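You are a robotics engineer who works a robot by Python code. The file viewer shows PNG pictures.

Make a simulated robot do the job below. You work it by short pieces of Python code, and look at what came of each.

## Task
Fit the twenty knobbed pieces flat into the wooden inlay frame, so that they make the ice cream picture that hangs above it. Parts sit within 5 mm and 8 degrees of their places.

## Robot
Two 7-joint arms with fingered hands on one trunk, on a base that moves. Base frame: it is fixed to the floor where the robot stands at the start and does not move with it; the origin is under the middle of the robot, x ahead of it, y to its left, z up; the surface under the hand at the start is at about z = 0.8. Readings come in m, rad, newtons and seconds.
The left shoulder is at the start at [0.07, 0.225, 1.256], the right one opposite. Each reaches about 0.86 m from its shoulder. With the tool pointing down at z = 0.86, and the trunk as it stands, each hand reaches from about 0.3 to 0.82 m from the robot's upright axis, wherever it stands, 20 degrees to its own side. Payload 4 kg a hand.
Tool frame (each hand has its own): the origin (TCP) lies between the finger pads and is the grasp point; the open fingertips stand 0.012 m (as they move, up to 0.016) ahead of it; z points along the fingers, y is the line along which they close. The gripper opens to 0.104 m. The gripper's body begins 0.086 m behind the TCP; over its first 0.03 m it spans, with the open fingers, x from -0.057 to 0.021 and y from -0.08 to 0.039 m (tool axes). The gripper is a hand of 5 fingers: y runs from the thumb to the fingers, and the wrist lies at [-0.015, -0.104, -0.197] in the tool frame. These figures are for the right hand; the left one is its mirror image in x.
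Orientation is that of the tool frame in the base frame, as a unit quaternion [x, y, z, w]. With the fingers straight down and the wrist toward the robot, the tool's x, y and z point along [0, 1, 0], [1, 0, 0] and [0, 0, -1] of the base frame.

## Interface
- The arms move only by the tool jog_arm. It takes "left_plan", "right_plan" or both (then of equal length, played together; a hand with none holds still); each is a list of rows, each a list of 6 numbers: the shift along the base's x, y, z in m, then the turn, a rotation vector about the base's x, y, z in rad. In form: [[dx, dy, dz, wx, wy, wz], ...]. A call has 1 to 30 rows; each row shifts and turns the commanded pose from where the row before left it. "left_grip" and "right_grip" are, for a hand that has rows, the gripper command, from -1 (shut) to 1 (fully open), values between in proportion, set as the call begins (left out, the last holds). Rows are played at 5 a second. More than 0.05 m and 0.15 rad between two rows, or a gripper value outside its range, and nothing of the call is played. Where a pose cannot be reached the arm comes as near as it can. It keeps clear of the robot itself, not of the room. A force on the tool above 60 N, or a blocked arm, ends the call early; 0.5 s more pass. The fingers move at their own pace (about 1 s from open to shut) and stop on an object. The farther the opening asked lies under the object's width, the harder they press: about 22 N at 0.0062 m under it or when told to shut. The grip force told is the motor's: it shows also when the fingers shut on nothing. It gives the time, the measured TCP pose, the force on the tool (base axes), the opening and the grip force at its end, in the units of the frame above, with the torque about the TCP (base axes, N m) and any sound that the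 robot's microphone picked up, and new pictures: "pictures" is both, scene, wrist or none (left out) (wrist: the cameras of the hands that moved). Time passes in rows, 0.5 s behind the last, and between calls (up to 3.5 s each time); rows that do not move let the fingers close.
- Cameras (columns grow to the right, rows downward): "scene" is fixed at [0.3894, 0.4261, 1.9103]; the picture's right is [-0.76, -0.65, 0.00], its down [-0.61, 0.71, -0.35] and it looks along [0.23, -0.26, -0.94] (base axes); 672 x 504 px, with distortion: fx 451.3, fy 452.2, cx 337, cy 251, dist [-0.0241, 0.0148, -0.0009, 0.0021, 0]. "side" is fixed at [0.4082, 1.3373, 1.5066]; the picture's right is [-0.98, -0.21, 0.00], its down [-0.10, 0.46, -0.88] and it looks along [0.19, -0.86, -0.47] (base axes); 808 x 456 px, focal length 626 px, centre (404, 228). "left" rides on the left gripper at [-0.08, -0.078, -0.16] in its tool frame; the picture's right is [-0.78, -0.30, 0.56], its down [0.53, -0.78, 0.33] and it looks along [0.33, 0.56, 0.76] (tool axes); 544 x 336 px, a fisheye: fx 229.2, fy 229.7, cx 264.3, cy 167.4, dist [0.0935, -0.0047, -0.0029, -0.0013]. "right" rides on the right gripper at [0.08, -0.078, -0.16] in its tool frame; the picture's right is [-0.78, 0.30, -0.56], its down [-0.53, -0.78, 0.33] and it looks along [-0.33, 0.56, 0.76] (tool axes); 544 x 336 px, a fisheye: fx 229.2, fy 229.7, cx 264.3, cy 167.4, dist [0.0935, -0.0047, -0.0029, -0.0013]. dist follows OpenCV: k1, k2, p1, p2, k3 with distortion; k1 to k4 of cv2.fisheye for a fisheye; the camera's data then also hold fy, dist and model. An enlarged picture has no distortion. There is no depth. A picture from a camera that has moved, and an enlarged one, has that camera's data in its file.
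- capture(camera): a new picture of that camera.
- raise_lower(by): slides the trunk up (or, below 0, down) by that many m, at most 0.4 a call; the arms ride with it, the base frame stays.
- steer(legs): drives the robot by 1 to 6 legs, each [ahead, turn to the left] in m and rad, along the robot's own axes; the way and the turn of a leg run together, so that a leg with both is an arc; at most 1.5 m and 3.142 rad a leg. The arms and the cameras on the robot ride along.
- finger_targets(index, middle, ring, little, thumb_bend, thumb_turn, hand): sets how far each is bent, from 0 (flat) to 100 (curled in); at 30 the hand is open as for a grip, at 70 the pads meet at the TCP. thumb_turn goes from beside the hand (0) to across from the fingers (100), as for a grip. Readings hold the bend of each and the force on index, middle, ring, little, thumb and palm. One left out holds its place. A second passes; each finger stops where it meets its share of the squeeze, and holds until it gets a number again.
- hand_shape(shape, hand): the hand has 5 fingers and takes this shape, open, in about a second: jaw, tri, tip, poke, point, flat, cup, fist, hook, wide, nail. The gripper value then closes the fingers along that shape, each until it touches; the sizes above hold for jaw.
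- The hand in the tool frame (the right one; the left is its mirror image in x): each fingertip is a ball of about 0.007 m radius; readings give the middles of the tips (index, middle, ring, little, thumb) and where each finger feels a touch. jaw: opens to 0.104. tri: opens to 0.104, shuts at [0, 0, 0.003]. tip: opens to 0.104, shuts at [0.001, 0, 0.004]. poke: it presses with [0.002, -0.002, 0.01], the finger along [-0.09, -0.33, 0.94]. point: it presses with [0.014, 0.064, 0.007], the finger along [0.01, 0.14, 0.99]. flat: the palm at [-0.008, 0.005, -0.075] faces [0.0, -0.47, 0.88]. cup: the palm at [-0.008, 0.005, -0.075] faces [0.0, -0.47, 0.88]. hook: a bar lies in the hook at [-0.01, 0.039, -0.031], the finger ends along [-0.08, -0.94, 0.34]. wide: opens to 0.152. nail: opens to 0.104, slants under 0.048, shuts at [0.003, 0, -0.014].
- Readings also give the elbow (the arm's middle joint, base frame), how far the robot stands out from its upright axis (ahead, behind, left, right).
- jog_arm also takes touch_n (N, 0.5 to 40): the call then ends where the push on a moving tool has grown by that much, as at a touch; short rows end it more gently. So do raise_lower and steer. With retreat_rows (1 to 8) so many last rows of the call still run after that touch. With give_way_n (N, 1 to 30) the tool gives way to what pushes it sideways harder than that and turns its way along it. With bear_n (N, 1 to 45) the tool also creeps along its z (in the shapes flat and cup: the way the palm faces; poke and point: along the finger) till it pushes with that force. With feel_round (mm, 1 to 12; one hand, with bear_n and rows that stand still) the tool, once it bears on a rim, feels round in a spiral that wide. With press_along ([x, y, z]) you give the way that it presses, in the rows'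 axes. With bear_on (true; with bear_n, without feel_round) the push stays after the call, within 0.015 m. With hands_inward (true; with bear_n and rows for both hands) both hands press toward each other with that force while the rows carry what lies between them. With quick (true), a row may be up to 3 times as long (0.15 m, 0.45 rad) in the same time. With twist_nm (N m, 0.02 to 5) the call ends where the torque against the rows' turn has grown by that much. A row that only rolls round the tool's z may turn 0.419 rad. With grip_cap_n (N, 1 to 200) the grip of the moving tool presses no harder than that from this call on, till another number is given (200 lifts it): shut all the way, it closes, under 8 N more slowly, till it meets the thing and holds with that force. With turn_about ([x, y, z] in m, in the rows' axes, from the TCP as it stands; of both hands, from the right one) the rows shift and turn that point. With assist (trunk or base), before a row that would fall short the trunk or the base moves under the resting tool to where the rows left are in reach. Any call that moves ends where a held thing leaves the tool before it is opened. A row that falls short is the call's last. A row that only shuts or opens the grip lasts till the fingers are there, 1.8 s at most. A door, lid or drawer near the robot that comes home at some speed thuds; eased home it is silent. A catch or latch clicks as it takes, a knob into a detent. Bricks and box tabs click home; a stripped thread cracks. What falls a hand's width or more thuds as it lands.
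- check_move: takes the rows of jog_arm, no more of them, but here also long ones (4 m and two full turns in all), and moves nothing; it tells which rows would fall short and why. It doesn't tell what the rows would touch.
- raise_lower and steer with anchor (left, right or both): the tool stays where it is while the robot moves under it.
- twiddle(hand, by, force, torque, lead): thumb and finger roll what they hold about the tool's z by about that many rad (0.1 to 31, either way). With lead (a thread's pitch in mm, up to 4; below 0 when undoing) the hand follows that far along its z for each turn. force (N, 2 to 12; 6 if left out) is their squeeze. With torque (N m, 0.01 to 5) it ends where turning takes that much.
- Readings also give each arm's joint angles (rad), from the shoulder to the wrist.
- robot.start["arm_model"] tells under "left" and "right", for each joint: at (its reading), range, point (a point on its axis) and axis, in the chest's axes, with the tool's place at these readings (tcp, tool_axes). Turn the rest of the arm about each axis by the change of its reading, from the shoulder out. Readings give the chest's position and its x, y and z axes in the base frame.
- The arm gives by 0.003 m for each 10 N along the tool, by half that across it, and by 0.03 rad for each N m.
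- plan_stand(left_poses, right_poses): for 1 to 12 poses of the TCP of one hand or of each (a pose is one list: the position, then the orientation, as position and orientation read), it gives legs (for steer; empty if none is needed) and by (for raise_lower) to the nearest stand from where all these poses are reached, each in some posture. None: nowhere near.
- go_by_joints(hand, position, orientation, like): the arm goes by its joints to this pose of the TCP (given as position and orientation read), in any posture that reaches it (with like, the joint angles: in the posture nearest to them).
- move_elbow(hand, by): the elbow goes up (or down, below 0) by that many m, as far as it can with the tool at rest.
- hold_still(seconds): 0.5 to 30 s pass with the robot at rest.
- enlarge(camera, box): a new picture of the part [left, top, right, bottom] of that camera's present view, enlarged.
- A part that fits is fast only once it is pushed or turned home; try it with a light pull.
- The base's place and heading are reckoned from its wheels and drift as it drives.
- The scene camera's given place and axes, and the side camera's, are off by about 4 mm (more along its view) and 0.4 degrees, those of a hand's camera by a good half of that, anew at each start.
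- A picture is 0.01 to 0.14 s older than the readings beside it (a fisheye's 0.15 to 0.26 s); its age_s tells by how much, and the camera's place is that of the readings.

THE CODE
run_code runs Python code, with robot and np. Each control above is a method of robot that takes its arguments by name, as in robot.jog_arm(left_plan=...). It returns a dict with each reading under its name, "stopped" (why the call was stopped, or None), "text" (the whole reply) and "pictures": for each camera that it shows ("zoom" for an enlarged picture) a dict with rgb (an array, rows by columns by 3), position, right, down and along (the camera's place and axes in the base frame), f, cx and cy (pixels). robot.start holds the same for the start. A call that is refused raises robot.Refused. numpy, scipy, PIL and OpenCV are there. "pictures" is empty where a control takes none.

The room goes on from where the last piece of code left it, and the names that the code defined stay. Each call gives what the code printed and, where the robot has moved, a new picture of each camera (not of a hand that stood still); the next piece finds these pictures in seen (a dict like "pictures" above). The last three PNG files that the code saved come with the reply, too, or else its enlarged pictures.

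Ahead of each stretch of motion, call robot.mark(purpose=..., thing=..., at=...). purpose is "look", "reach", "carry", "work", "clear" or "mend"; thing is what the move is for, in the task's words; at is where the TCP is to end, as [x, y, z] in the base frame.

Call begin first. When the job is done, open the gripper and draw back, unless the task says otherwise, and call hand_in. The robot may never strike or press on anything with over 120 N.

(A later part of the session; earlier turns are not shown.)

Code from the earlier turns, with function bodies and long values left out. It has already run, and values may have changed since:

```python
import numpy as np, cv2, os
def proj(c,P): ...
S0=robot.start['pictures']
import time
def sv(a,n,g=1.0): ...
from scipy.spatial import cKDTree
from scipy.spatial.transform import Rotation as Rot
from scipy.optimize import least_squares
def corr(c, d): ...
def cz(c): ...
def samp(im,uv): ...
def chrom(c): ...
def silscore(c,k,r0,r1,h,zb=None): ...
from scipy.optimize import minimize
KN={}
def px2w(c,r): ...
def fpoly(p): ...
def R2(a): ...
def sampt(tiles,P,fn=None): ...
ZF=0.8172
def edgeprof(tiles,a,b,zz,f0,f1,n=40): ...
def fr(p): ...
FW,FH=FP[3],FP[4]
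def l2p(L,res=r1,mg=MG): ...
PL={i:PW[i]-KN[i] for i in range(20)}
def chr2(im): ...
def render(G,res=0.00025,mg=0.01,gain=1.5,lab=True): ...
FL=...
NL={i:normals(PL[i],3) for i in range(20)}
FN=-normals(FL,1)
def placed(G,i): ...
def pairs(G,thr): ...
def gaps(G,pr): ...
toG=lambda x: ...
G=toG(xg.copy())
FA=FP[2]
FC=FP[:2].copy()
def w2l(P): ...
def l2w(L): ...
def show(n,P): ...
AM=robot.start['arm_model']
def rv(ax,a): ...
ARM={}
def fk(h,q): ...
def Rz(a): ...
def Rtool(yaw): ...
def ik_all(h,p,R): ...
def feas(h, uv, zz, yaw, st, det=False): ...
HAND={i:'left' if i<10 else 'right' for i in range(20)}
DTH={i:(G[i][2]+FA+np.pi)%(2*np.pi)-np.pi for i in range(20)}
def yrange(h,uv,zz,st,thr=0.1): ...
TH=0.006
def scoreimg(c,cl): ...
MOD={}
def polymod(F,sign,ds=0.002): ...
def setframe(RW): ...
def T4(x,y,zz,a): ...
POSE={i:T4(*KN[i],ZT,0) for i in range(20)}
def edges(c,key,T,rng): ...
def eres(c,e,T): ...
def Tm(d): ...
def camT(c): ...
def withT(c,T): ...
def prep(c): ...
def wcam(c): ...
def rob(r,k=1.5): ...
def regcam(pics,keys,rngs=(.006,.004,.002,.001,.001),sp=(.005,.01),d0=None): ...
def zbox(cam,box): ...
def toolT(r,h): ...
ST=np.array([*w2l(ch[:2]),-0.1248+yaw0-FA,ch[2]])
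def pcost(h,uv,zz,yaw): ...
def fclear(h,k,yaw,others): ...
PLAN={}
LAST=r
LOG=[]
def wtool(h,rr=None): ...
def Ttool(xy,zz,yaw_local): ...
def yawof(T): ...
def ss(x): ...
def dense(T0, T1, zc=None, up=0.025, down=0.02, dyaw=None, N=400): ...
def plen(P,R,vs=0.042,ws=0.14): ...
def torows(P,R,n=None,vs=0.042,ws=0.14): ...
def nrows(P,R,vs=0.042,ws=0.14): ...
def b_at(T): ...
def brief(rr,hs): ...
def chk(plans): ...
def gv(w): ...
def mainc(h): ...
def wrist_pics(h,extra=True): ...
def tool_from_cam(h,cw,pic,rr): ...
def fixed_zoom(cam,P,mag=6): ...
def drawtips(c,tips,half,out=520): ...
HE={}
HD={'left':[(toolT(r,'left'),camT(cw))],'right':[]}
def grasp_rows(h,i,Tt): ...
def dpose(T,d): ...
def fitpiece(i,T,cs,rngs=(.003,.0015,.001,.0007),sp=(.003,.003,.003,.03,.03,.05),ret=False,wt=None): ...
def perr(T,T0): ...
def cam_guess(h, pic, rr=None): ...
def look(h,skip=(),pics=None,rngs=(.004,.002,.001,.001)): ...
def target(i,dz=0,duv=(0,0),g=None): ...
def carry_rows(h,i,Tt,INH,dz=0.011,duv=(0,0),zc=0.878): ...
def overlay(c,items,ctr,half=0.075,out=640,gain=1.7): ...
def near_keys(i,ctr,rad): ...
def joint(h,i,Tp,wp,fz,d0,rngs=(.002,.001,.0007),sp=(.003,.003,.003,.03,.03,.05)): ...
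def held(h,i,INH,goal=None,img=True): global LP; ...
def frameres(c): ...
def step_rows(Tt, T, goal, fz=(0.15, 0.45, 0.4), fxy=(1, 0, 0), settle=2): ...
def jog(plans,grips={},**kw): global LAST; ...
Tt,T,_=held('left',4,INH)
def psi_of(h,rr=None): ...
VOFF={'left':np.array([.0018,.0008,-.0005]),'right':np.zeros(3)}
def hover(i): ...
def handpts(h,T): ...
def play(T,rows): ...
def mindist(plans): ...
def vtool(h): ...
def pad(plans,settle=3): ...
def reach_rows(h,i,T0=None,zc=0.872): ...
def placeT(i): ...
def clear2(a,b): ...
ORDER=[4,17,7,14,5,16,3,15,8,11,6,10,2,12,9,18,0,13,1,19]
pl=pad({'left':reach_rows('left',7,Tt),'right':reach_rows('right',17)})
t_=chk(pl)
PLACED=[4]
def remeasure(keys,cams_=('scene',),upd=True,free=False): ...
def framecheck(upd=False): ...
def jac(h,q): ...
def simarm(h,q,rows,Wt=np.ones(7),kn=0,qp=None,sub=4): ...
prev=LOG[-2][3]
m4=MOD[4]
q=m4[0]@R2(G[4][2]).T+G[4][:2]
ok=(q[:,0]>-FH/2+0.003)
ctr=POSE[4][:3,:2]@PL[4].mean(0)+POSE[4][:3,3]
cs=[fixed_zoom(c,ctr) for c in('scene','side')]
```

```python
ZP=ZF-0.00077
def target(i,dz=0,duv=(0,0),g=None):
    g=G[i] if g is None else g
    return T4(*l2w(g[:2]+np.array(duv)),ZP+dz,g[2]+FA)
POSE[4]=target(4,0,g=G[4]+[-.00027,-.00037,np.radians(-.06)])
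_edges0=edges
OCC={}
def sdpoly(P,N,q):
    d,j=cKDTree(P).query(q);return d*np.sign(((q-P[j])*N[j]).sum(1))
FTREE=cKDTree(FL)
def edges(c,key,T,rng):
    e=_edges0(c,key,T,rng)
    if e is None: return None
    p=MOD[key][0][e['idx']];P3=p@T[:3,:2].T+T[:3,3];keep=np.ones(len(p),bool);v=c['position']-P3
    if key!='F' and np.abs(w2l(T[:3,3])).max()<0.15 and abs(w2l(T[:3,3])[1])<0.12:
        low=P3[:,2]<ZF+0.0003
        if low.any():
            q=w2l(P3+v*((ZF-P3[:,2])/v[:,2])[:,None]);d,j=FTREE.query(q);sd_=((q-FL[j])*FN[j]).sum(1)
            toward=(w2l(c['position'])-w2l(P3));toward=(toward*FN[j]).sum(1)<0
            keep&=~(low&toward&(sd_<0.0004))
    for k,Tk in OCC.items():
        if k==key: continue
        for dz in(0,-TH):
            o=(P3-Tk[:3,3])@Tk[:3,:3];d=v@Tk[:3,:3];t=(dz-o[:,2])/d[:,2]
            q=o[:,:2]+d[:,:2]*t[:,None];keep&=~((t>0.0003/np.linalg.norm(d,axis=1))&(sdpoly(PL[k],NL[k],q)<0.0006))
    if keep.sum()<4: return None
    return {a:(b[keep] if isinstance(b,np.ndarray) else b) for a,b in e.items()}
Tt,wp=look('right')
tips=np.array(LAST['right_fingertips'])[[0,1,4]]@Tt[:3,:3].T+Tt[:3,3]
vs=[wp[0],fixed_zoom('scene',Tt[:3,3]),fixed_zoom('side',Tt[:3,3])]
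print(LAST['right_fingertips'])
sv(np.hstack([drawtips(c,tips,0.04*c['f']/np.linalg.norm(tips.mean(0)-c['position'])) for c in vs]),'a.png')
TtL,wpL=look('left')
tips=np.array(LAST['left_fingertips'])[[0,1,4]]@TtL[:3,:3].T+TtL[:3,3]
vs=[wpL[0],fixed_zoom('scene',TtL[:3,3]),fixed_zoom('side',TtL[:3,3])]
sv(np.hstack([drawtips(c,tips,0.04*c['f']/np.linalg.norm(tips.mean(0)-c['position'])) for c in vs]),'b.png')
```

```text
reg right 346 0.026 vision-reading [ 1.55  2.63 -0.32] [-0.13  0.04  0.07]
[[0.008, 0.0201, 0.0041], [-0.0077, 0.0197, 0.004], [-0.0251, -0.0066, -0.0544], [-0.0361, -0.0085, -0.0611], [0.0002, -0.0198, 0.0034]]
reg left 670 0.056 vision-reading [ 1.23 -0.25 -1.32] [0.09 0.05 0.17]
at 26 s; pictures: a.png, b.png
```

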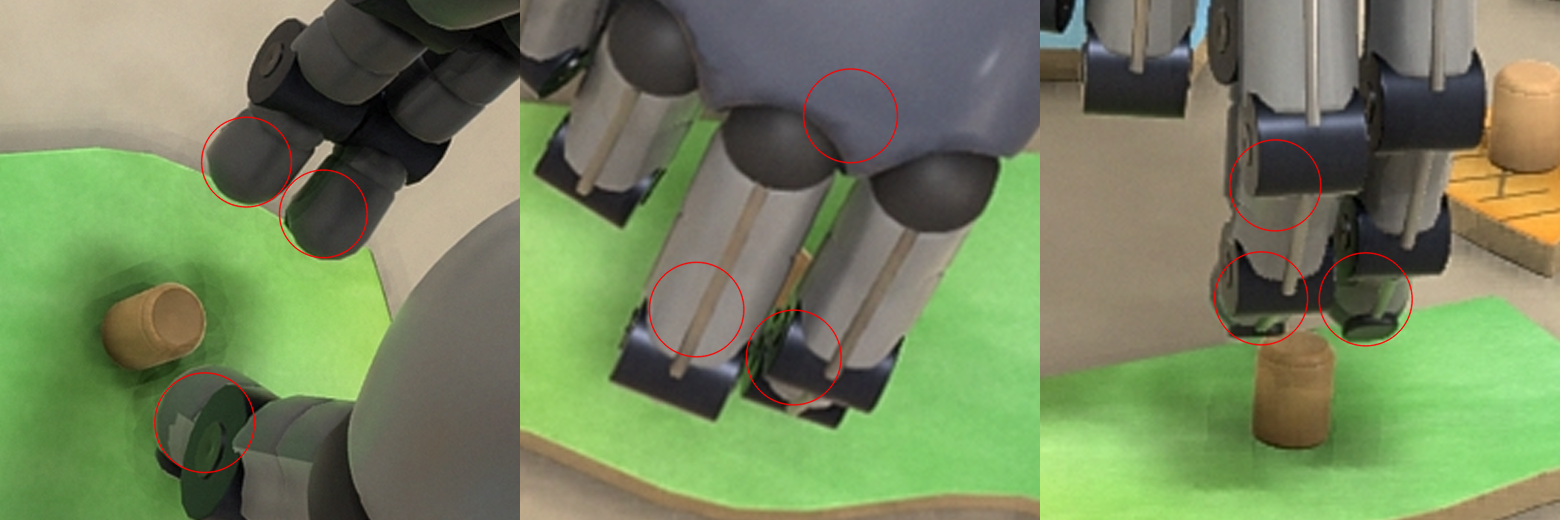

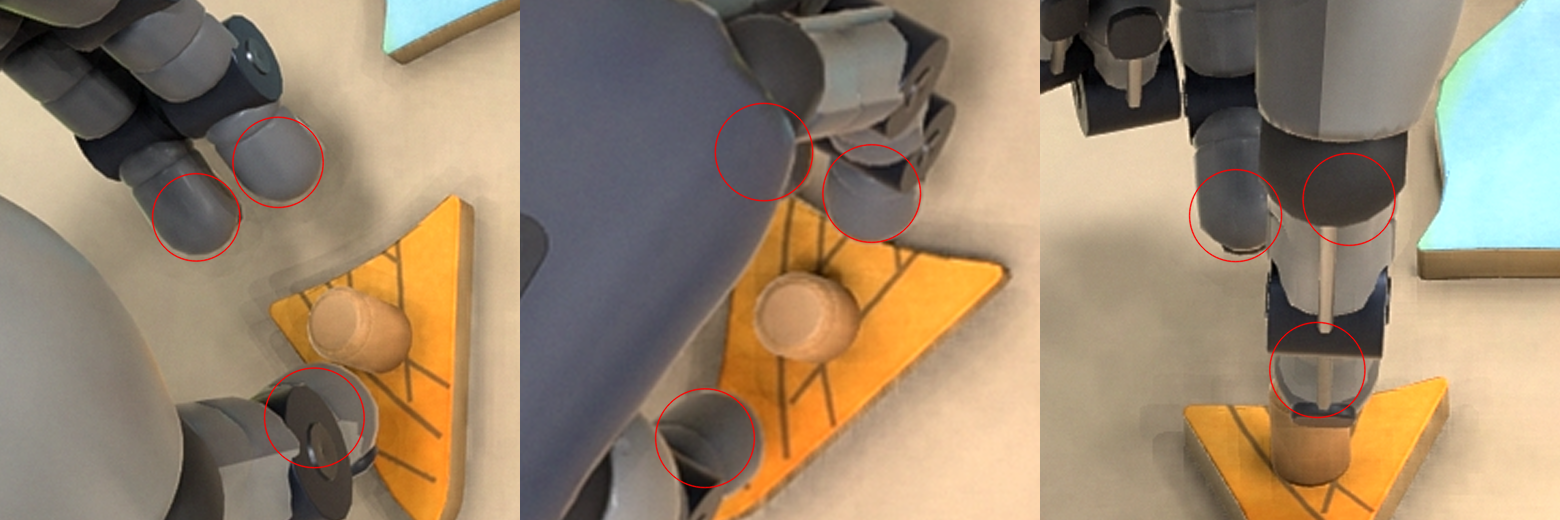

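```python
HG=0.0116
NAME={0:'pink scoop left piece',1:'pink scoop right piece',2:'cone middle piece',3:'sky top left piece',4:'grass bottom right piece',5:'grass left piece',6:'sky left lower piece',7:'cone tip piece',8:'chocolate scoop piece',9:'purple scoop right piece',10:'sky right upper piece',11:'purple scoop left piece',12:'sky right lower piece',13:'cone top right piece',14:'grass right piece',15:'sky left upper piece',16:'sky top right piece',17:'grass bottom left piece',18:'cone top left piece',19:'pink scoop middle piece'}
Z3=np.zeros((3,6))
def elbowcheck(plans):
    ok=True
    for h,rows in plans.items():
        q,E=simarm(h,LAST[h+'_joint angles'],rows);El=E[:,:2]+ST[:2];Ez=E[:,2]+ST[3]
        rng=ARM[h]['rng'];mar=np.minimum(q-rng[:,0],rng[:,1]-q)
        over=El[:,0]>-0.27
        print('  sim',h,'elbow end',np.round(El[-1],2),round(Ez[-1],2),'min v %.3f'%El[:,1].min(),'min z over table %.2f'%(Ez[over].min() if over.any() else 9),'q',np.round(q,2),'margin %.2f'%mar.min())
        if El[:,1].min()<-0.51 or (over.any() and Ez[over].min()<0.91): ok=False
    return ok
def pick(i,Tt=None,cap=12):
    h=HAND[i];OCC.clear()
    if Tt is None: Tt,wp=look(h)
    rows,Tg=grasp_rows(h,i,Tt)
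    robot.mark(purpose='reach',thing=NAME[i],at=b_at(Tg))
    jog({h:np.vstack([rows,np.zeros((1,6))])})
    r=jog({h:np.zeros((1,6))},{h:-1},grip_cap_n=cap);print('  ',r.get(h+'_touch'),[r[h+'_fingertips'][k] for k in(0,1,4)])
    I0=np.linalg.inv(Tg)@POSE[i]
    return held(h,i,I0,POSE[i])
def carry_rows(h,i,Tt,INH,dz=0.011,duv=(0,0),zc=0.876,g=None):
    T1=target(i,dz,duv,g)@np.linalg.inv(INH)
    dy=yawof(T1)-yawof(Tt);dy+=2*np.pi*np.round((PLAN[i][1]-dy)/(2*np.pi))
    P,R=dense(Tt,T1,zc,dyaw=dy)
    return pad({h:torows(P,R)})[h],T1
def held(h,i,INH,goal=None,img=True,other=False):
    pics=wrist_pics(h);OCC.clear();OCC[i]=vtool(h)@INH
    d,cw,n,md=regcam(pics,[k for k in POSE if k!=i],rngs=(.003,.0015,.001),d0=cam_guess(h,pics[0]))
    Tt=camT(cw)@HE[h];Tp=Tt@INH
    ctr=Tp[:3,:2]@PL[i].mean(0)+Tp[:3,3]
    fz=[fixed_zoom(c,ctr) for c in('scene','side')]
    wp=[corr(wcam(p),d) for p in pics]
    T1,info=fitpiece(i,Tp,wp+fz,rngs=(.005,.003,.002));OCC[i]=T1
    T,wp=joint(h,i,T1,pics,fz,d)
    Tt=camT(wp[0])@HE[h];Tr=wtool(h);HD[h].append((toolT(LAST,h),camT(wp[0])))
    I2=np.linalg.inv(Tt)@T
    print('  vision-reading',np.round((Tt[:3,3]-Tr[:3,3])*1e3,2),'in hand',np.round(I2[:3,3]*1e3,1),'slip',np.round((I2[:3,3]-INH[:3,3])*1e3,2),np.round(np.degrees(Rot.from_matrix(I2[:3,:3]@INH[:3,:3].T).as_rotvec()),2))
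    gl=target(i) if goal is None else goal
    print('  PIECE',i,'vs goal:',perr(T,gl))
    for nm,cs in(('wrist only',wp),('fixed only',fz)):
        T_,info=fitpiece(i,T,cs,rngs=(.0008,))
        if T_ is not None: print('     ',nm,perr(T_,gl))
    if img:
        it=[(i,T,(255,0,0))]+[(k,POSE[k],(255,255,255)) for k in near_keys(i,ctr,0.15)]
        hf=max(0.05,np.linalg.norm(PL[i]-PL[i].mean(0),axis=1).max()+0.008)
        sv(np.hstack([overlay(c,it,ctr,hf,520) for c in [wp[0]]+fz]),'a.png')
    global LP;LP=(wp,fz);OCC.clear()
    return Tt,T,I2
Tt,T,INH=pick(17,Tt)
rows,T1=carry_rows('right',17,Tt,INH,0.011,(0.001,0.0))
pl={'right':rows};print(len(rows),mindist(pl).min(),elbowcheck(pl),chk(pl)[:300])
```

```text
grasp step [ -1.39  -2.62 -24.9 ]
right t 26.7 stop None uv [-0.1251 -0.3034] z 0.8212 yaw 110.41 F [0.3, 0.1, -0.3] w 0.0244 gf 0.1 [0.0, 0.0, 0.0, 0.0, 0.0, 0.1] elbow [-0.37 -0.47] 1.05 q [0.26, 0.873, -0.447, 1.604, 1.538, -1.545, -1.648]
["right joints allow a turn about the tool's z of: [3.316, -2.094]"]
  reading-cmd [-1.58  0.72 -0.29] [-0.13  0.1   0.41] meanF None
right t 28.0 stop None uv [-0.1249 -0.3034] z 0.8215 yaw 110.41 F [0.0, -0.3, 0.0] w 0.0035 gf 8.6 [4.4, 1.8, 0.0, 0.0, 5.2, 0.0] elbow [-0.37 -0.47] 1.05 q [0.26, 0.873, -0.447, 1.604, 1.538, -1.545, -1.646]
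["right joints allow a turn about the tool's z of: [3.316, -2.094]"]
  reading-cmd [-1.38  0.62  0.01] [-0.24  0.09  0.41] meanF [0.08, 0.21, 0.08]
   [[0.0059, 0.006, 0.0043], [-0.0035, 0.0024, 0.0026], None, None, [0.0014, -0.0039, 0.0031]] [[0.0085, 0.0116, 0.0042], [-0.0089, 0.0051, 0.003], [-0.0004, -0.0098, 0.0032]]
Traceback (most recent call last):
  File "code44", line 22, in pick
    return held(h,i,I0,POSE[i])
  File "code44", line 30, in held
    d,cw,n,md=regcam(pics,[k for k in POSE if k!=i],rngs=(.003,.0015,.001),d0=cam_guess(h,pics[0]))
              ~~~~~~^^^^^^^^^^^^^^^^^^^^^^^^^^^^^^^^^^^^^^^^^^^^^^^^^^^^^^^^^^^^^^^^^^^^^^^^^^^^^^^
  File "code23", line 20, in regcam
    s=least_squares(f,d,x_scale=.001,max_nfev=12);d=s.x
  File "code23", line 19, in <lambda>
    f=lambda x:np.r_[np.concatenate([rob(eres(corr(b,x),e,POSE[e['key']])/e['sig']/sc_) for b,e in E])*0.4,x[:3]/sp[0],x[3:]/sp[1]]
                     ~~~~~~~~~~~~~~^^^^^^^^^^^^^^^^^^^^^^^^^^^^^^^^^^^^^^^^^^^^^^^^^^^^^^^^^^^^^^^^^^^
ValueError: need at least one array to concatenate
at 28 s; pictures: scene, right, side, 220_zoom.png, 221_zoom.png
```

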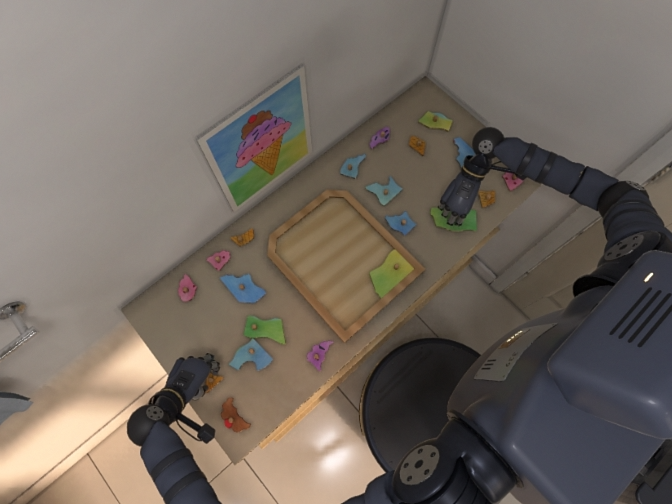

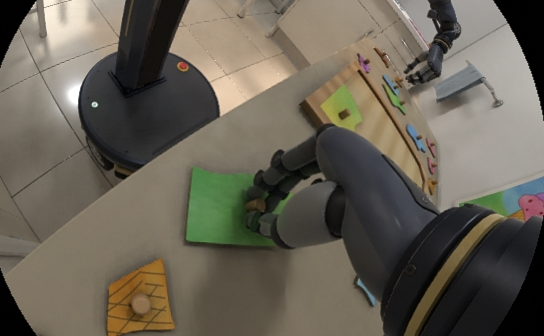

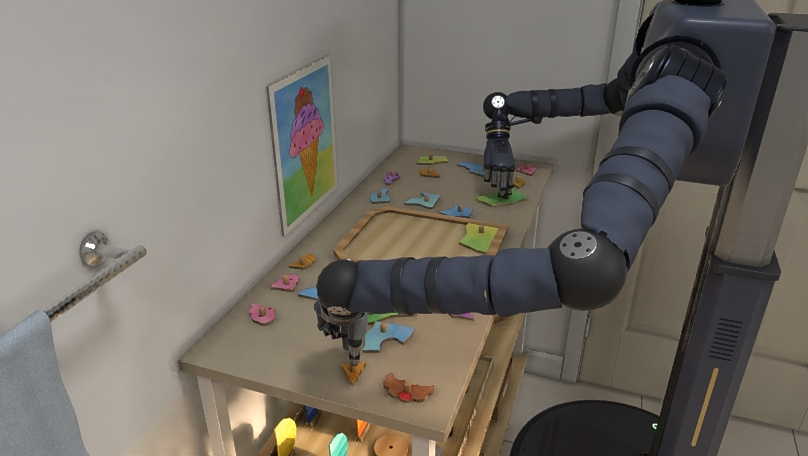

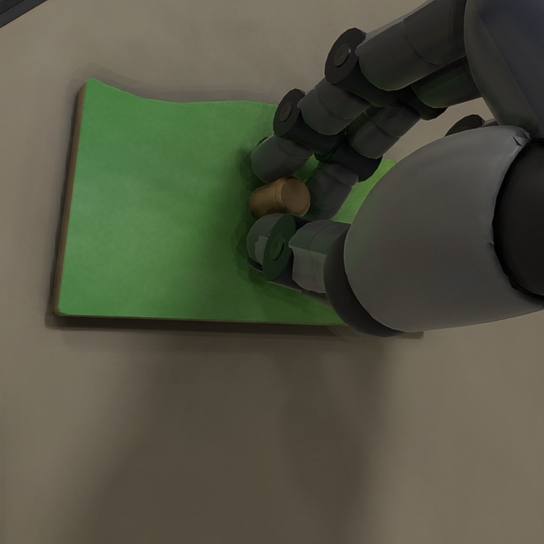

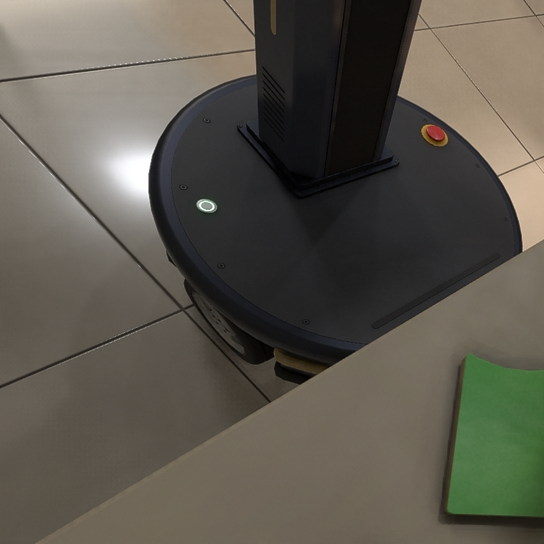

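```python
HM={}
for h,poly in(('left',[(0,200),(95,205),(150,140),(200,118),(250,135),(285,180),(295,240),(250,268),(190,250),(150,320),(150,336),(0,336)]),('right',[(544,205),(440,200),(385,145),(330,118),(280,135),(245,180),(238,240),(280,268),(345,255),(380,320),(380,336),(544,336)])):
    m=np.ones((336,544),np.uint8);cv2.fillPoly(m,[np.array(poly,np.int32)],0);HM[h]=m
MC={h:{k:S0[h][k] for k in('f','fy','cx','cy','dist','model')} for h in HM}
def wrist_pics(h,skip=None,nextra=2):
    u,v=(268,222) if h=='left' else (260,222)
    b=[[u-75,v-80,u+85,v+80]] if h=='left' else [[u-85,v-80,u+75,v+80]]
    c=withT(MC[h],vtool(h)@np.linalg.inv(HE[h]));P=np.vstack([MOD[k][0]@POSE[k][:3,:2].T+POSE[k][:3,3] for k in POSE if k!=skip])
    D=np.linalg.norm(P-c['position'],axis=1);uv=proj(c,P);ok=(uv[:,0]>20)&(uv[:,0]<524)&(uv[:,1]>2)&(uv[:,1]<334)&(D<0.45)&((P-c['position'])@c['along']>0.55*D)
    uv=uv[ok];w=(0.2/D[ok])**3*HM[h][uv[:,1].astype(int),uv[:,0].astype(int)]
    ins=lambda x:(uv[:,0]>x[0])&(uv[:,0]<x[2])&(uv[:,1]>x[1])&(uv[:,1]<x[3])
    w[ins(b[0])]=0
    for n in range(nextra):
        cand=[[x,y,x+140,y+140] for x in range(40,370,15) for y in range(0,197,14)]
        s=[w[ins(x)].sum() for x in cand];j=int(np.argmax(s))
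        if s[j]<15: break
        b.append(cand[j]);w[ins(cand[j])]=0
    return [zbox(h,x) for x in b]
def held(h,i,INH,goal=None,img=True):
    pics=wrist_pics(h,i);OCC.clear();OCC[i]=vtool(h)@INH
    d,cw,n,md=regcam(pics,[k for k in POSE if k!=i],rngs=(.003,.0015,.001),d0=cam_guess(h,pics[0]),sp=(.002,.004))
    Tt=camT(cw)@HE[h];Tp=Tt@INH
    ctr=Tp[:3,:2]@PL[i].mean(0)+Tp[:3,3]
    fz=[fixed_zoom(c,ctr) for c in('scene','side')]
    wp=[corr(wcam(p),d) for p in pics]
    T1,info=fitpiece(i,Tp,wp+fz,rngs=(.005,.003,.002));OCC[i]=T1
    T,wp=joint(h,i,T1,pics,fz,d)
    Tt=camT(wp[0])@HE[h];Tr=wtool(h);HD[h].append((toolT(LAST,h),camT(wp[0])))
    I2=np.linalg.inv(Tt)@T
    print('  vision-reading',np.round((Tt[:3,3]-Tr[:3,3])*1e3,2),'in hand',np.round(I2[:3,3]*1e3,1),'slip',np.round((I2[:3,3]-INH[:3,3])*1e3,2),np.round(np.degrees(Rot.from_matrix(I2[:3,:3]@INH[:3,:3].T).as_rotvec()),2))
    gl=target(i) if goal is None else goal
    print('  PIECE',i,'vs goal:',perr(T,gl))
    for nm,cs in(('wrist only',wp),('fixed only',fz)):
        T_,info=fitpiece(i,T,cs,rngs=(.0008,))
        if T_ is not None: print('     ',nm,perr(T_,gl))
    if img:
        it=[(i,T,(255,0,0))]+[(k,POSE[k],(255,255,255)) for k in near_keys(i,ctr,0.15)]
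        hf=max(0.05,np.linalg.norm(PL[i]-PL[i].mean(0),axis=1).max()+0.008)
        sv(np.hstack([overlay(c,it,ctr,hf,520) for c in [wp[0]]+fz]),'a.png')
    global LP;LP=(wp,fz);OCC.clear()
    return Tt,T,I2
def cam_guess(h,pic,rr=None):
    X=vtool(h)@np.linalg.inv(HE[h]);D=np.linalg.inv(camT(wcam(pic)))@X
    return np.r_[D[:3,3],Rot.from_matrix(D[:3,:3]).as_rotvec()]
VOFF['right']=np.array([.0015,.0015,-.0005])
Tt,T,INH=held('right',17,np.linalg.inv(vtool('right'))@POSE[17],POSE[17])
```

```text
fit right:189/189(0.03) scene:34/36(0.16) side:44/52(0.10) static 554(0.09) sd [0.06 0.1  0.09] [0.19 0.1  0.07]
  vision-reading [ 3.58  1.91 -0.17] in hand [ 2.2  1.9 12.5] slip [ 3.39  0.12 -0.09] [-0.17  0.19  0.04]
  PIECE 17 vs goal: d(uv,z) [-1.27 -0.4   0.44] mm tilt(u,v) [ 0.49 -0.02] yaw -0.10 deg
      wrist only d(uv,z) [-1.25 -0.37  0.34] mm tilt(u,v) [0.45 0.05] yaw -0.12 deg
      fixed only d(uv,z) [-1.02 -0.84  0.45] mm tilt(u,v) [-0.18  0.41] yaw 1.71 deg
at 28 s; pictures: a.png
```

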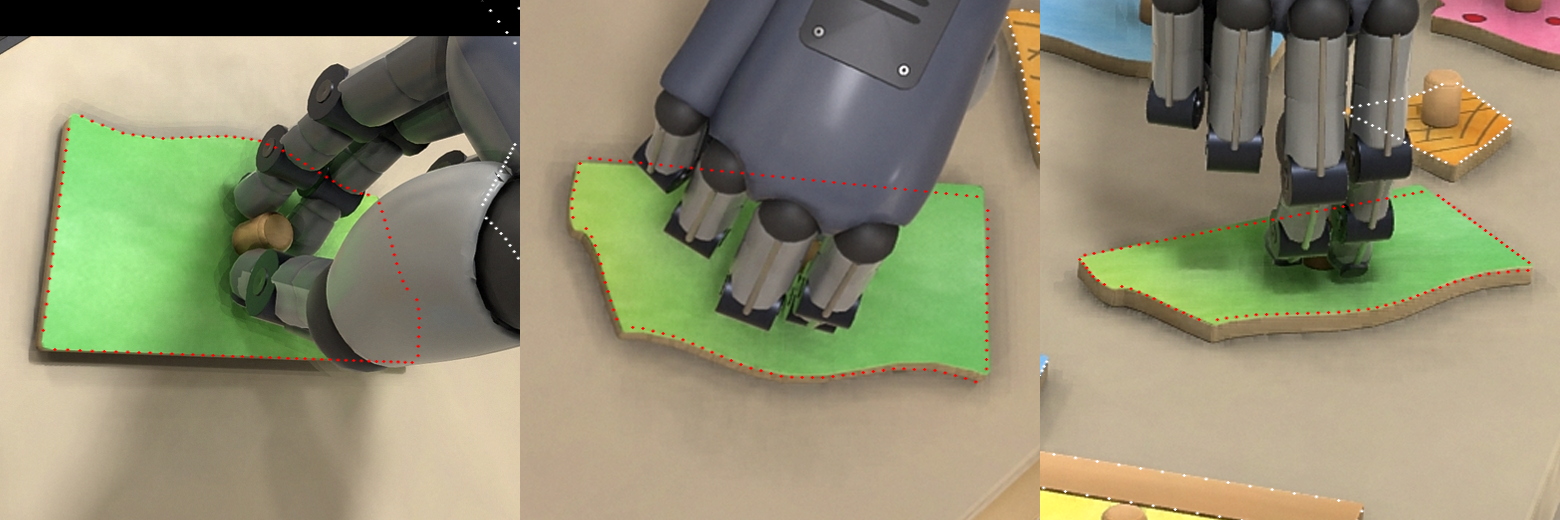

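```python
T_,info=fitpiece(17,T,LP[1],rngs=(.006,.004,.002,.001));print(perr(T_,POSE[17]),info)
INH=np.linalg.inv(Tt)@dpose(POSE[17],np.r_[T_[:3,3]-POSE[17][:3,3],0,0,Rot.from_matrix(T_[:3,:3]).as_rotvec()[2]])
def carry(i,Tt,INH,dz=0.012,duv=(0,0),pre=0,g=None):
    h=HAND[i];rows,T1=carry_rows(h,i,Tt,INH,dz,duv,g=g)
    if pre: rows=np.vstack([np.zeros((pre,6)),rows])[:30]
    pl={h:rows};ok=elbowcheck(pl);t_=chk(pl);print(len(rows),'rows, gap to other hand',mindist(pl).min(),t_[:22])
    assert ok and t_.startswith('every row'),t_
    robot.mark(purpose='carry',thing=NAME[i],at=b_at(target(i,g=g)@np.linalg.inv(INH)))
    r=jog(pl);print('  ',r.get(h+'_touch'),[r[h+'_fingertips'][k] for k in(0,1,4)])
    return held(h,i,INH,target(i,g=g))
Tt,T,INH=carry(17,Tt,INH,0.013,(0.001,0.0),pre=1)
```

```text
d(uv,z) [-0.76 -1.1   0.45] mm tilt(u,v) [-0.57  0.85] yaw 2.61 deg scene:217/218(0.03) side:163/181(0.07) sd [0.04 0.06 0.05][0.08 0.06 0.08]
  sim right elbow end [-0.43 -0.12] 0.94 min v -0.487 min z over table 9.00 q [ 0.02 -0.27 -0.83  1.73 -0.78 -1.66  1.07] margin 0.13
25 rows, gap to other hand 0.14 every row is in reach

right t 34.0 stop None uv [-0.1216  0.0588] z 0.8411 yaw -24.23 F [0.0, 0.6, -0.7] w 0.0013 gf 8.4 [9.1, 3.4, 0.0, 0.1, 6.9, 0.0] elbow [-0.31 -0.2 ] 0.96 q [0.4, -0.03, -1.19, 1.738, -0.304, -1.918, 1.484]
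["right joints allow a turn about the tool's z of: [0.175, -4.887]"]
  reading-cmd [-1.75  0.14 -0.98] [0.14 0.21 0.33] meanF [0.27, 0.16, -0.57]
   [[0.0063, 0.0081, 0.0047], [-0.0038, 0.0042, 0.0035], None, None, [0.0006, -0.0019, 0.0031]] [[0.0091, 0.0115, 0.0054], [-0.0089, 0.0046, 0.0034], [0.0004, -0.0081, 0.0027]]
  fit right:179/179(0.03) scene:110/110(0.04) side:60/60(0.03) static 911(0.04) sd [0.06 0.09 0.27] [0.27 0.29 0.09]
  vision-reading [2.4  0.52 0.07] in hand [ 1.8  3.5 11.8] slip [-0.16  2.42 -0.74] [ 3.95 -2.3  -3.79]
  PIECE 17 vs goal: d(uv,z) [ 1.85 -3.28 12.96] mm tilt(u,v) [4.54 1.  ] yaw 3.75 deg
      wrist only d(uv,z) [ 1.84 -3.27 12.7 ] mm tilt(u,v) [4.29 0.7 ] yaw 3.79 deg
      fixed only d(uv,z) [ 1.91 -3.31 12.9 ] mm tilt(u,v) [4.62 1.01] yaw 3.69 deg
at 34 s; pictures: scene, right, side, a.png
```

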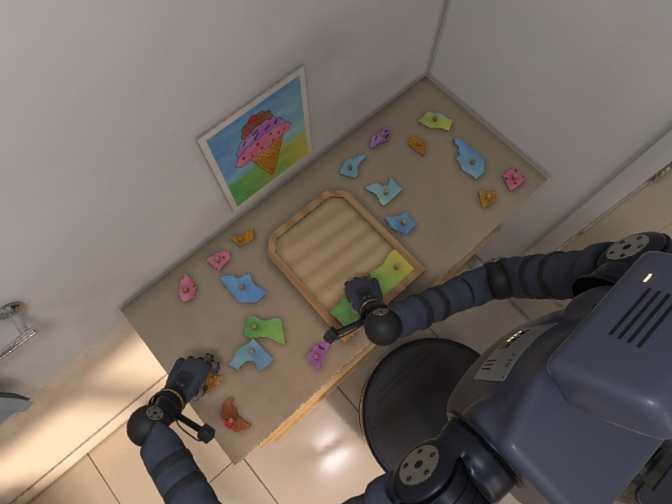

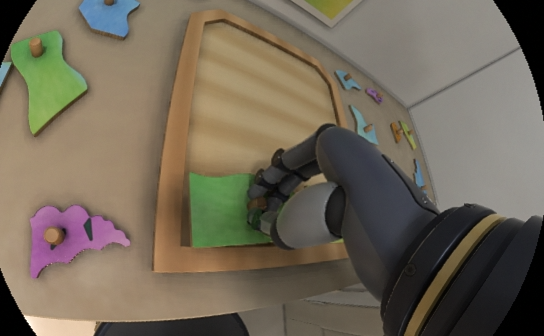

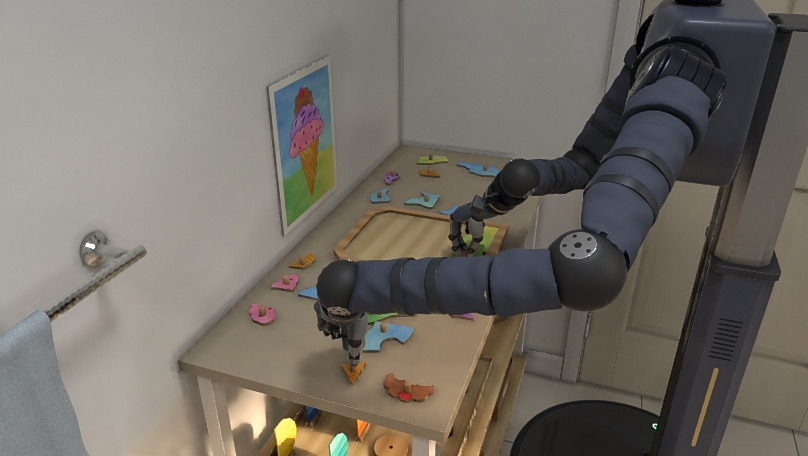

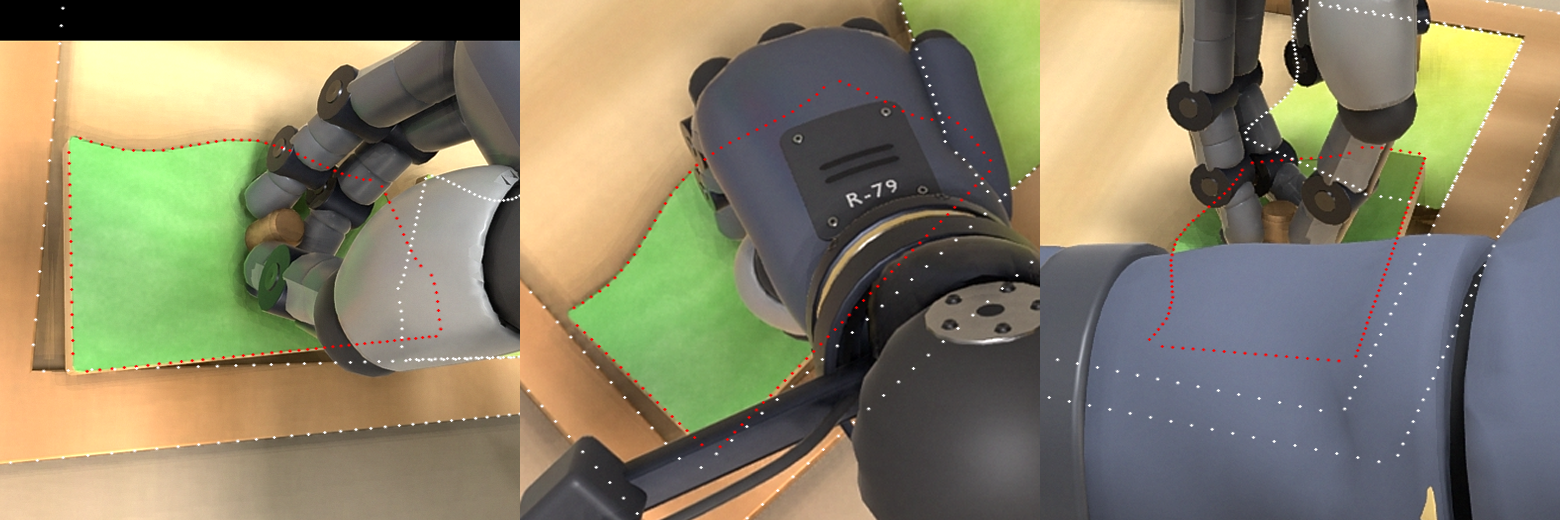

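```python
def gof(T): return np.r_[w2l(T[:3,3]),Rot.from_matrix(T[:3,:3]).as_euler('ZYX')[0]-FA]
PR=pairs(G,0.003)
PR=[(i,j,a,b) for i,j,a,b in PR if j<0 or i>j]
def goodpairs():
    out=[]
    for p,g in zip(PR,gaps(G,PR)):
        nom=0.00052 if p[1]<0 else 0.00104;ok=np.abs(g-nom)<0.00035
        out.append((p[0],p[1],p[2][ok],p[3][ok]))
    return [o for o in out if len(o[2])]
PRG=goodpairs()
GOAL={i:G[i].copy() for i in G}
def curG(): return {i:(gof(POSE[i]) if i in PLACED else GOAL[i]) for i in range(20)}
def relayout(wall=0.00068):
    free=[i for i in range(20) if i not in PLACED];base=curG()
    pr=[p for p in PRG if p[0] in free or p[1] in free]
    def mk(x):
        g=dict(base);g.update({i:G[i]+x[3*k:3*k+3] for k,i in enumerate(free)});return g
    def f(x):
        r=[np.exp(-np.clip(g+(wall if p[1]<0 else 0)-0.001,-.002,1)/0.0005)/np.sqrt(len(g))*len(g)**0.25 for g,p in zip(gaps(mk(x),pr),pr)]
        return np.r_[np.concatenate(r),x/np.tile([.003,.003,.05],len(free))]
    s=least_squares(f,np.concatenate([GOAL[i]-G[i] for i in free]),x_scale=np.tile([.001,.001,.02],len(free)),max_nfev=10)
    g=mk(s.x)
    for i in free: GOAL[i]=g[i]
    m=[(round(x.min()*1e3,2),p[:2]) for x,p in zip(gaps(g,pr),pr) if p[1]>=0];m.sort();print('  tightest planned gaps',m[:3])
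def clear_of(i,g):
    GG=curG();GG[i]=g;pr=[p for p in PRG if (p[0]==i and (p[1]<0 or p[1] in PLACED)) or (p[1]==i and p[0] in PLACED)]
    return {(p[1] if p[0]==i else p[0]):x for p,x in zip(pr,gaps(GG,pr))}
def cstr(i,g): return {k:round(float(v.min())*1e3,2) for k,v in clear_of(i,g).items()}
def entry(i,lim=0.0016):
    def f(x):
        c=np.concatenate(list(clear_of(i,GOAL[i]+x).values()))
        return np.log(np.mean(np.exp(-c/0.0002)))*0.0002*1e3+0.5*(np.linalg.norm(x[:2])/lim)**4*0.8+0.05*(np.linalg.norm(x[:2])/lim)**2+(x[2]/0.012)**2*0.3
    s=minimize(lambda y:f(y*[.001,.001,.01]),np.zeros(3),method='Nelder-Mead',options=dict(initial_simplex=np.vstack([np.zeros(3),.5*np.eye(3)]),xatol=.01,fatol=1e-3))
    g=GOAL[i]+s.x*[.001,.001,.01];print('  goal-nominal',np.round((GOAL[i]-G[i])[:2]*1e3,2),round(np.degrees((GOAL[i]-G[i])[2]),2),cstr(i,GOAL[i]),'entry offset',np.round(s.x[:2],2),round(np.degrees(s.x[2]*.01),2),cstr(i,g));return g
def unwrap(i,g): g=g.copy();g[2]=G[i][2]+(g[2]-G[i][2]+np.pi)%(2*np.pi)-np.pi;return g
def move_piece(i,Tt,T,INH,goal,fz=(0.3,0.7),fxy=(0.8,0.2),touch=None,img=True):
    h=HAND[i];rows,Tg=step_rows(Tt,T,goal,fz,fxy,settle=3)
    kw={'touch_n':touch} if touch else {}
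    r=jog({h:rows},**kw)
    Tt,T,INH=held(h,i,INH,goal,img)
    low=(PL[i]@T[:3,:2].T+T[:3,3])[:,2]-ZP
    print('  clearance',cstr(i,gof(T)),'height above seat %.2f..%.2f'%(low.min()*1e3,low.max()*1e3))
    return Tt,T,INH
t=time.time();relayout();ge=entry(17);print(time.time()-t)
goal=target(17,0.0085,g=ge)
rows,Tg=step_rows(Tt,T,goal,(0.3,0.7),(0.8,0.2));t_=chk({'right':rows});print(t_[:200]);assert t_.startswith('every')
Tt,T,INH=move_piece(17,Tt,T,INH,goal)
```

```text
tightest planned gaps [(np.float64(0.84), (19, 1)), (np.float64(0.85), (6, 0)), (np.float64(0.85), (18, 13))]
  goal-nominal [-0.2   0.12] 0.0 {4: 1.45, -1: 0.27} entry offset [ 0.92 -0.59] -0.03 {4: 0.72, -1: 0.99}
0.8345189094543457
  step [-1.67  3.18 -4.81] [ 0.24 -4.65 -3.77]
every row is in reach
right fingertips at the last pose, as now bent (base frame): [[0.541, 0.217, 0.831], [0.524, 0.207, 0.832], [0.502, 0.199, 0.9], [0.494, 0.189, 0.904], [0.52, 0.222, 0.832]]
  step [-1.67  3.18 -4.81] [ 0.24 -4.65 -3.77]
right t 35.1 stop None uv [-0.122  0.062] z 0.8363 yaw -28.07 F [1.0, 0.0, -0.8] w 0.0013 gf 7.9 [8.9, 3.3, 0.0, 0.1, 6.7, 0.0] elbow [-0.31 -0.2 ] 0.96 q [0.394, -0.03, -1.251, 1.716, -0.37, -1.913, 1.606]
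["right joints allow a turn about the tool's z of: [0.175, -5.061]"]
  reading-cmd [-0.06  0.18 -0.97] [-0.08 -0.21  0.36] meanF [0.3, 0.61, -0.32]
  fit right:175/175(0.04) scene:149/152(0.06) side:42/43(0.05) static 1028(0.04) sd [0.06 0.09 0.23] [0.21 0.28 0.07]
  vision-reading [ 2.02  0.66 -0.51] in hand [ 1.7  3.4 11.8] slip [-0.05 -0.02  0.01] [-0.22 -0.01  0.15]
  PIECE 17 vs goal: d(uv,z) [ 1.29  0.34 -0.54] mm tilt(u,v) [-0.53 -0.09] yaw -0.11 deg
      wrist only d(uv,z) [ 1.38  0.35 -0.89] mm tilt(u,v) [-0.66 -0.41] yaw -0.09 deg
      fixed only d(uv,z) [ 1.19  0.39 -0.24] mm tilt(u,v) [-0.42 -0.32] yaw -0.05 deg
  clearance {4: 0.82, -1: 0.62} height above seat 7.57..8.30
at 35 s; pictures: scene, right, side, a.png
```

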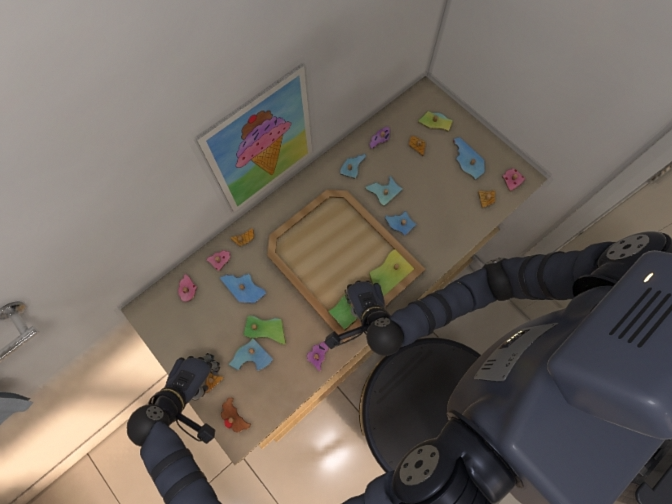

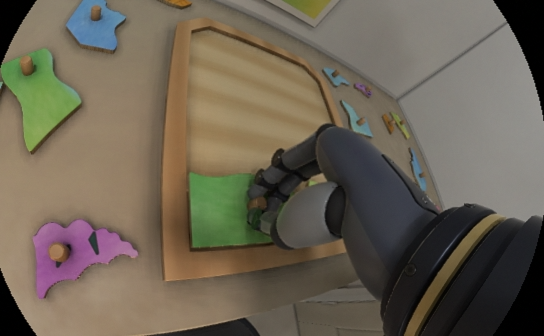

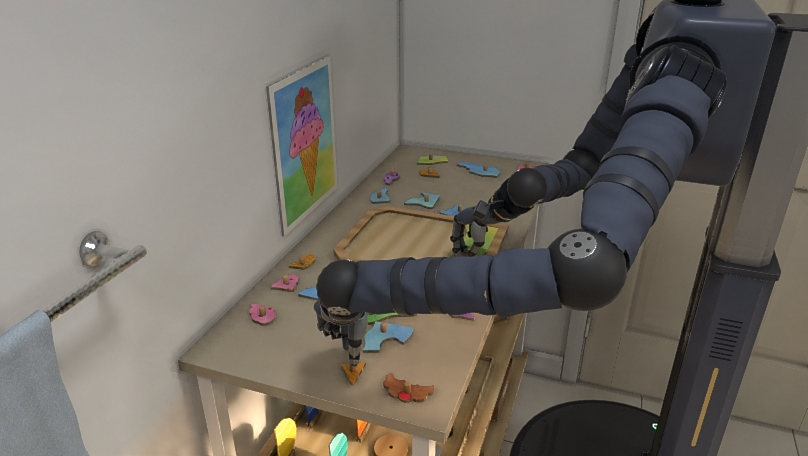

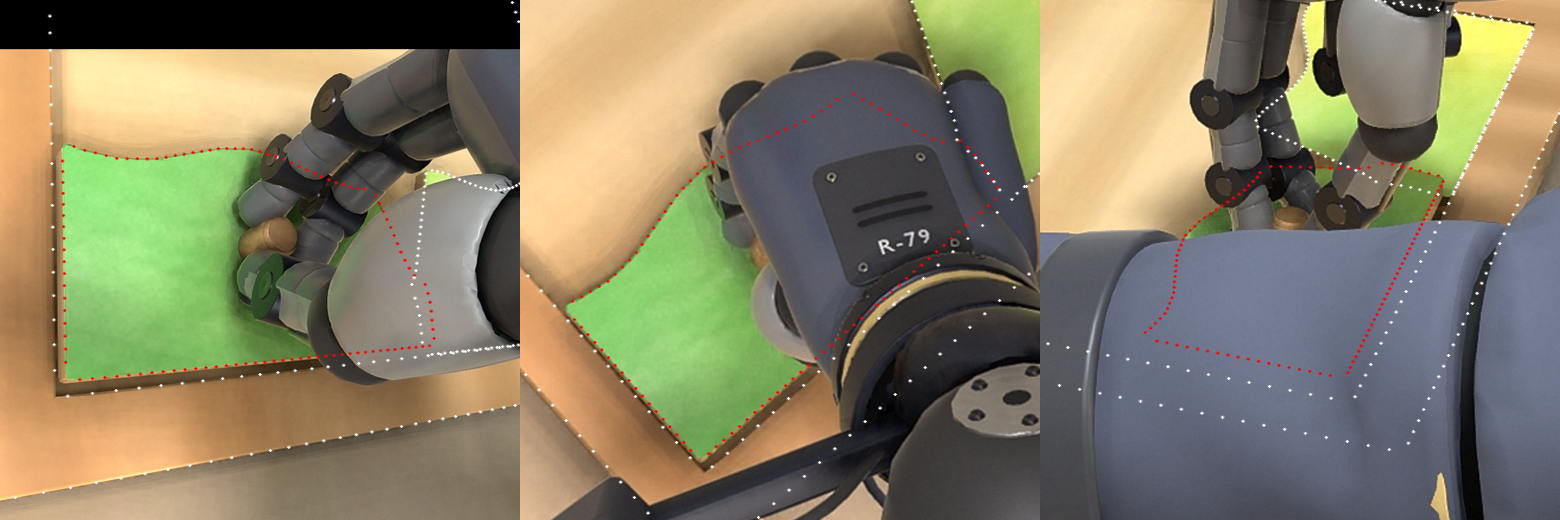

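```python
def jcmp(k):
    plans,grips,kw,res=LOG[k];pv=LOG[k-1];pv=pv if isinstance(pv,dict) else pv[3]
    for h,rows in plans.items():
        if np.abs(rows).sum()==0: continue
        q0=np.array(pv[h+'_joint angles']);q1=np.array(res[h+'_joint angles']);qs,_=simarm(h,q0,np.asarray(rows))
        J=jac(h,q1)[0];e=J@(q1-qs)
        print(k,h,'cmd',np.round((qs-q0)*1e3).astype(int),'err',np.round((q1-qs)*1e3,1),'cart',np.round(e[:3]*1e3,2),np.round(np.degrees(e[3:]),2))
for k in range(len(LOG)):
    if not isinstance(LOG[k],dict): jcmp(k)
```

```text
5 left cmd [-2  4  2  5 12  8 -5] err [-1.5  1.4  1.5  2.4  1.1 -0.6  0.1] cart [-0.34  0.62 -0.05] [-0.07  0.09  0.08]
6 left cmd [ 0 -2 -1 -2 -1  1  0] err [-0.4 -0.3 -1.   1.2 -3.5 -0.5  1.8] cart [ 0.05 -0.15  0.62] [-0.04 -0.17  0.08]
8 left cmd [  157  1134   513  -468  2236   529 -2331] err [  1.9  -4.8  -0.3  -9.3   5.2  -4.1 -17.8] cart [ 0.54  0.15 -1.26] [-0.14 -0.25 -0.51]
8 right cmd [ -704   373   162  -331   916   333 -2225] err [  53.3   91.4 -139.2    1.1   87.9  103.3    3. ] cart [-3.2  -1.91 -1.88] [-0.13  0.42 -0.32]
9 right cmd [-16 -23 -17 -56 -27  29 -55] err [ 2.1 -0.8 -0.5 -3.  -1.4 -1.2 -1.2] cart [ 0.63 -0.65 -0.2 ] [-0.08 -0.   -0.  ]
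11 right cmd [ -245 -1147  -385   129 -2320  -118  2714] err [ 384.9  244.1 -357.9    5.4  477.9 -255.4  416.3] cart [  1.61 -72.69 -22.3 ] [-10.46   2.19  -5.49]
12 right cmd [-26  -7 -39 -18 -89   8  97] err [ 19.8   7.  -22.4  -4.1  23.4  -3.2  24.7] cart [ 0.13  0.49 -1.33] [-0.05 -0.17  0.13]
at 35 s; pictures: none, as the robot has not moved
```

```python
goal=T.copy();goal[2,3]=ZP+0.0009
Tt,T,INH=move_piece(17,Tt,T,INH,goal,fz=(0.5,0.5),fxy=(1,0),touch=4)
print(perr(T,target(17,g=GOAL[17])))
```

```text
step [-0.    0.   -7.06] [ 0.  0. -0.]
right t 36.3 stop None uv [-0.1223  0.0617] z 0.8296 yaw -28.07 F [0.6, 0.8, 0.1] w 0.0013 gf 9.2 [8.8, 3.5, 0.0, 0.0, 6.7, 0.1] elbow [-0.32 -0.2 ] 0.96 q [0.386, -0.026, -1.253, 1.702, -0.374, -1.895, 1.614]
["right joints allow a turn about the tool's z of: [0.175, -5.061]"]
  reading-cmd [-0.46 -0.12 -0.61] [-0.08 -0.21  0.36] meanF [0.48, -0.16, -0.42]
  fit right:175/175(0.03) scene:150/155(0.03) side:17/17(0.06) static 1002(0.05) sd [0.05 0.09 0.22] [0.19 0.32 0.07]
  vision-reading [ 1.89  0.48 -0.73] in hand [ 1.8  3.4 11.8] slip [ 0.09 -0.05  0.  ] [ 0.06  0.13 -0.06]
  PIECE 17 vs goal: d(uv,z) [-0.48 -0.46  0.13] mm tilt(u,v) [-0.49 -0.12] yaw 0.08 deg
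      wrist only d(uv,z) [-0.45 -0.52 -0.09] mm tilt(u,v) [-0.65 -0.15] yaw 0.06 deg
      fixed only d(uv,z) [-0.57 -0.35  0.57] mm tilt(u,v) [-0.3  -0.46] yaw 0.10 deg
  clearance {4: 0.44, -1: 1.1} height above seat 0.62..1.38
d(uv,z) [ 1.73 -0.71  1.03] mm tilt(u,v) [-0.49 -0.12] yaw -0.06 deg
at 36 s; pictures: scene, right, side, a.png
```

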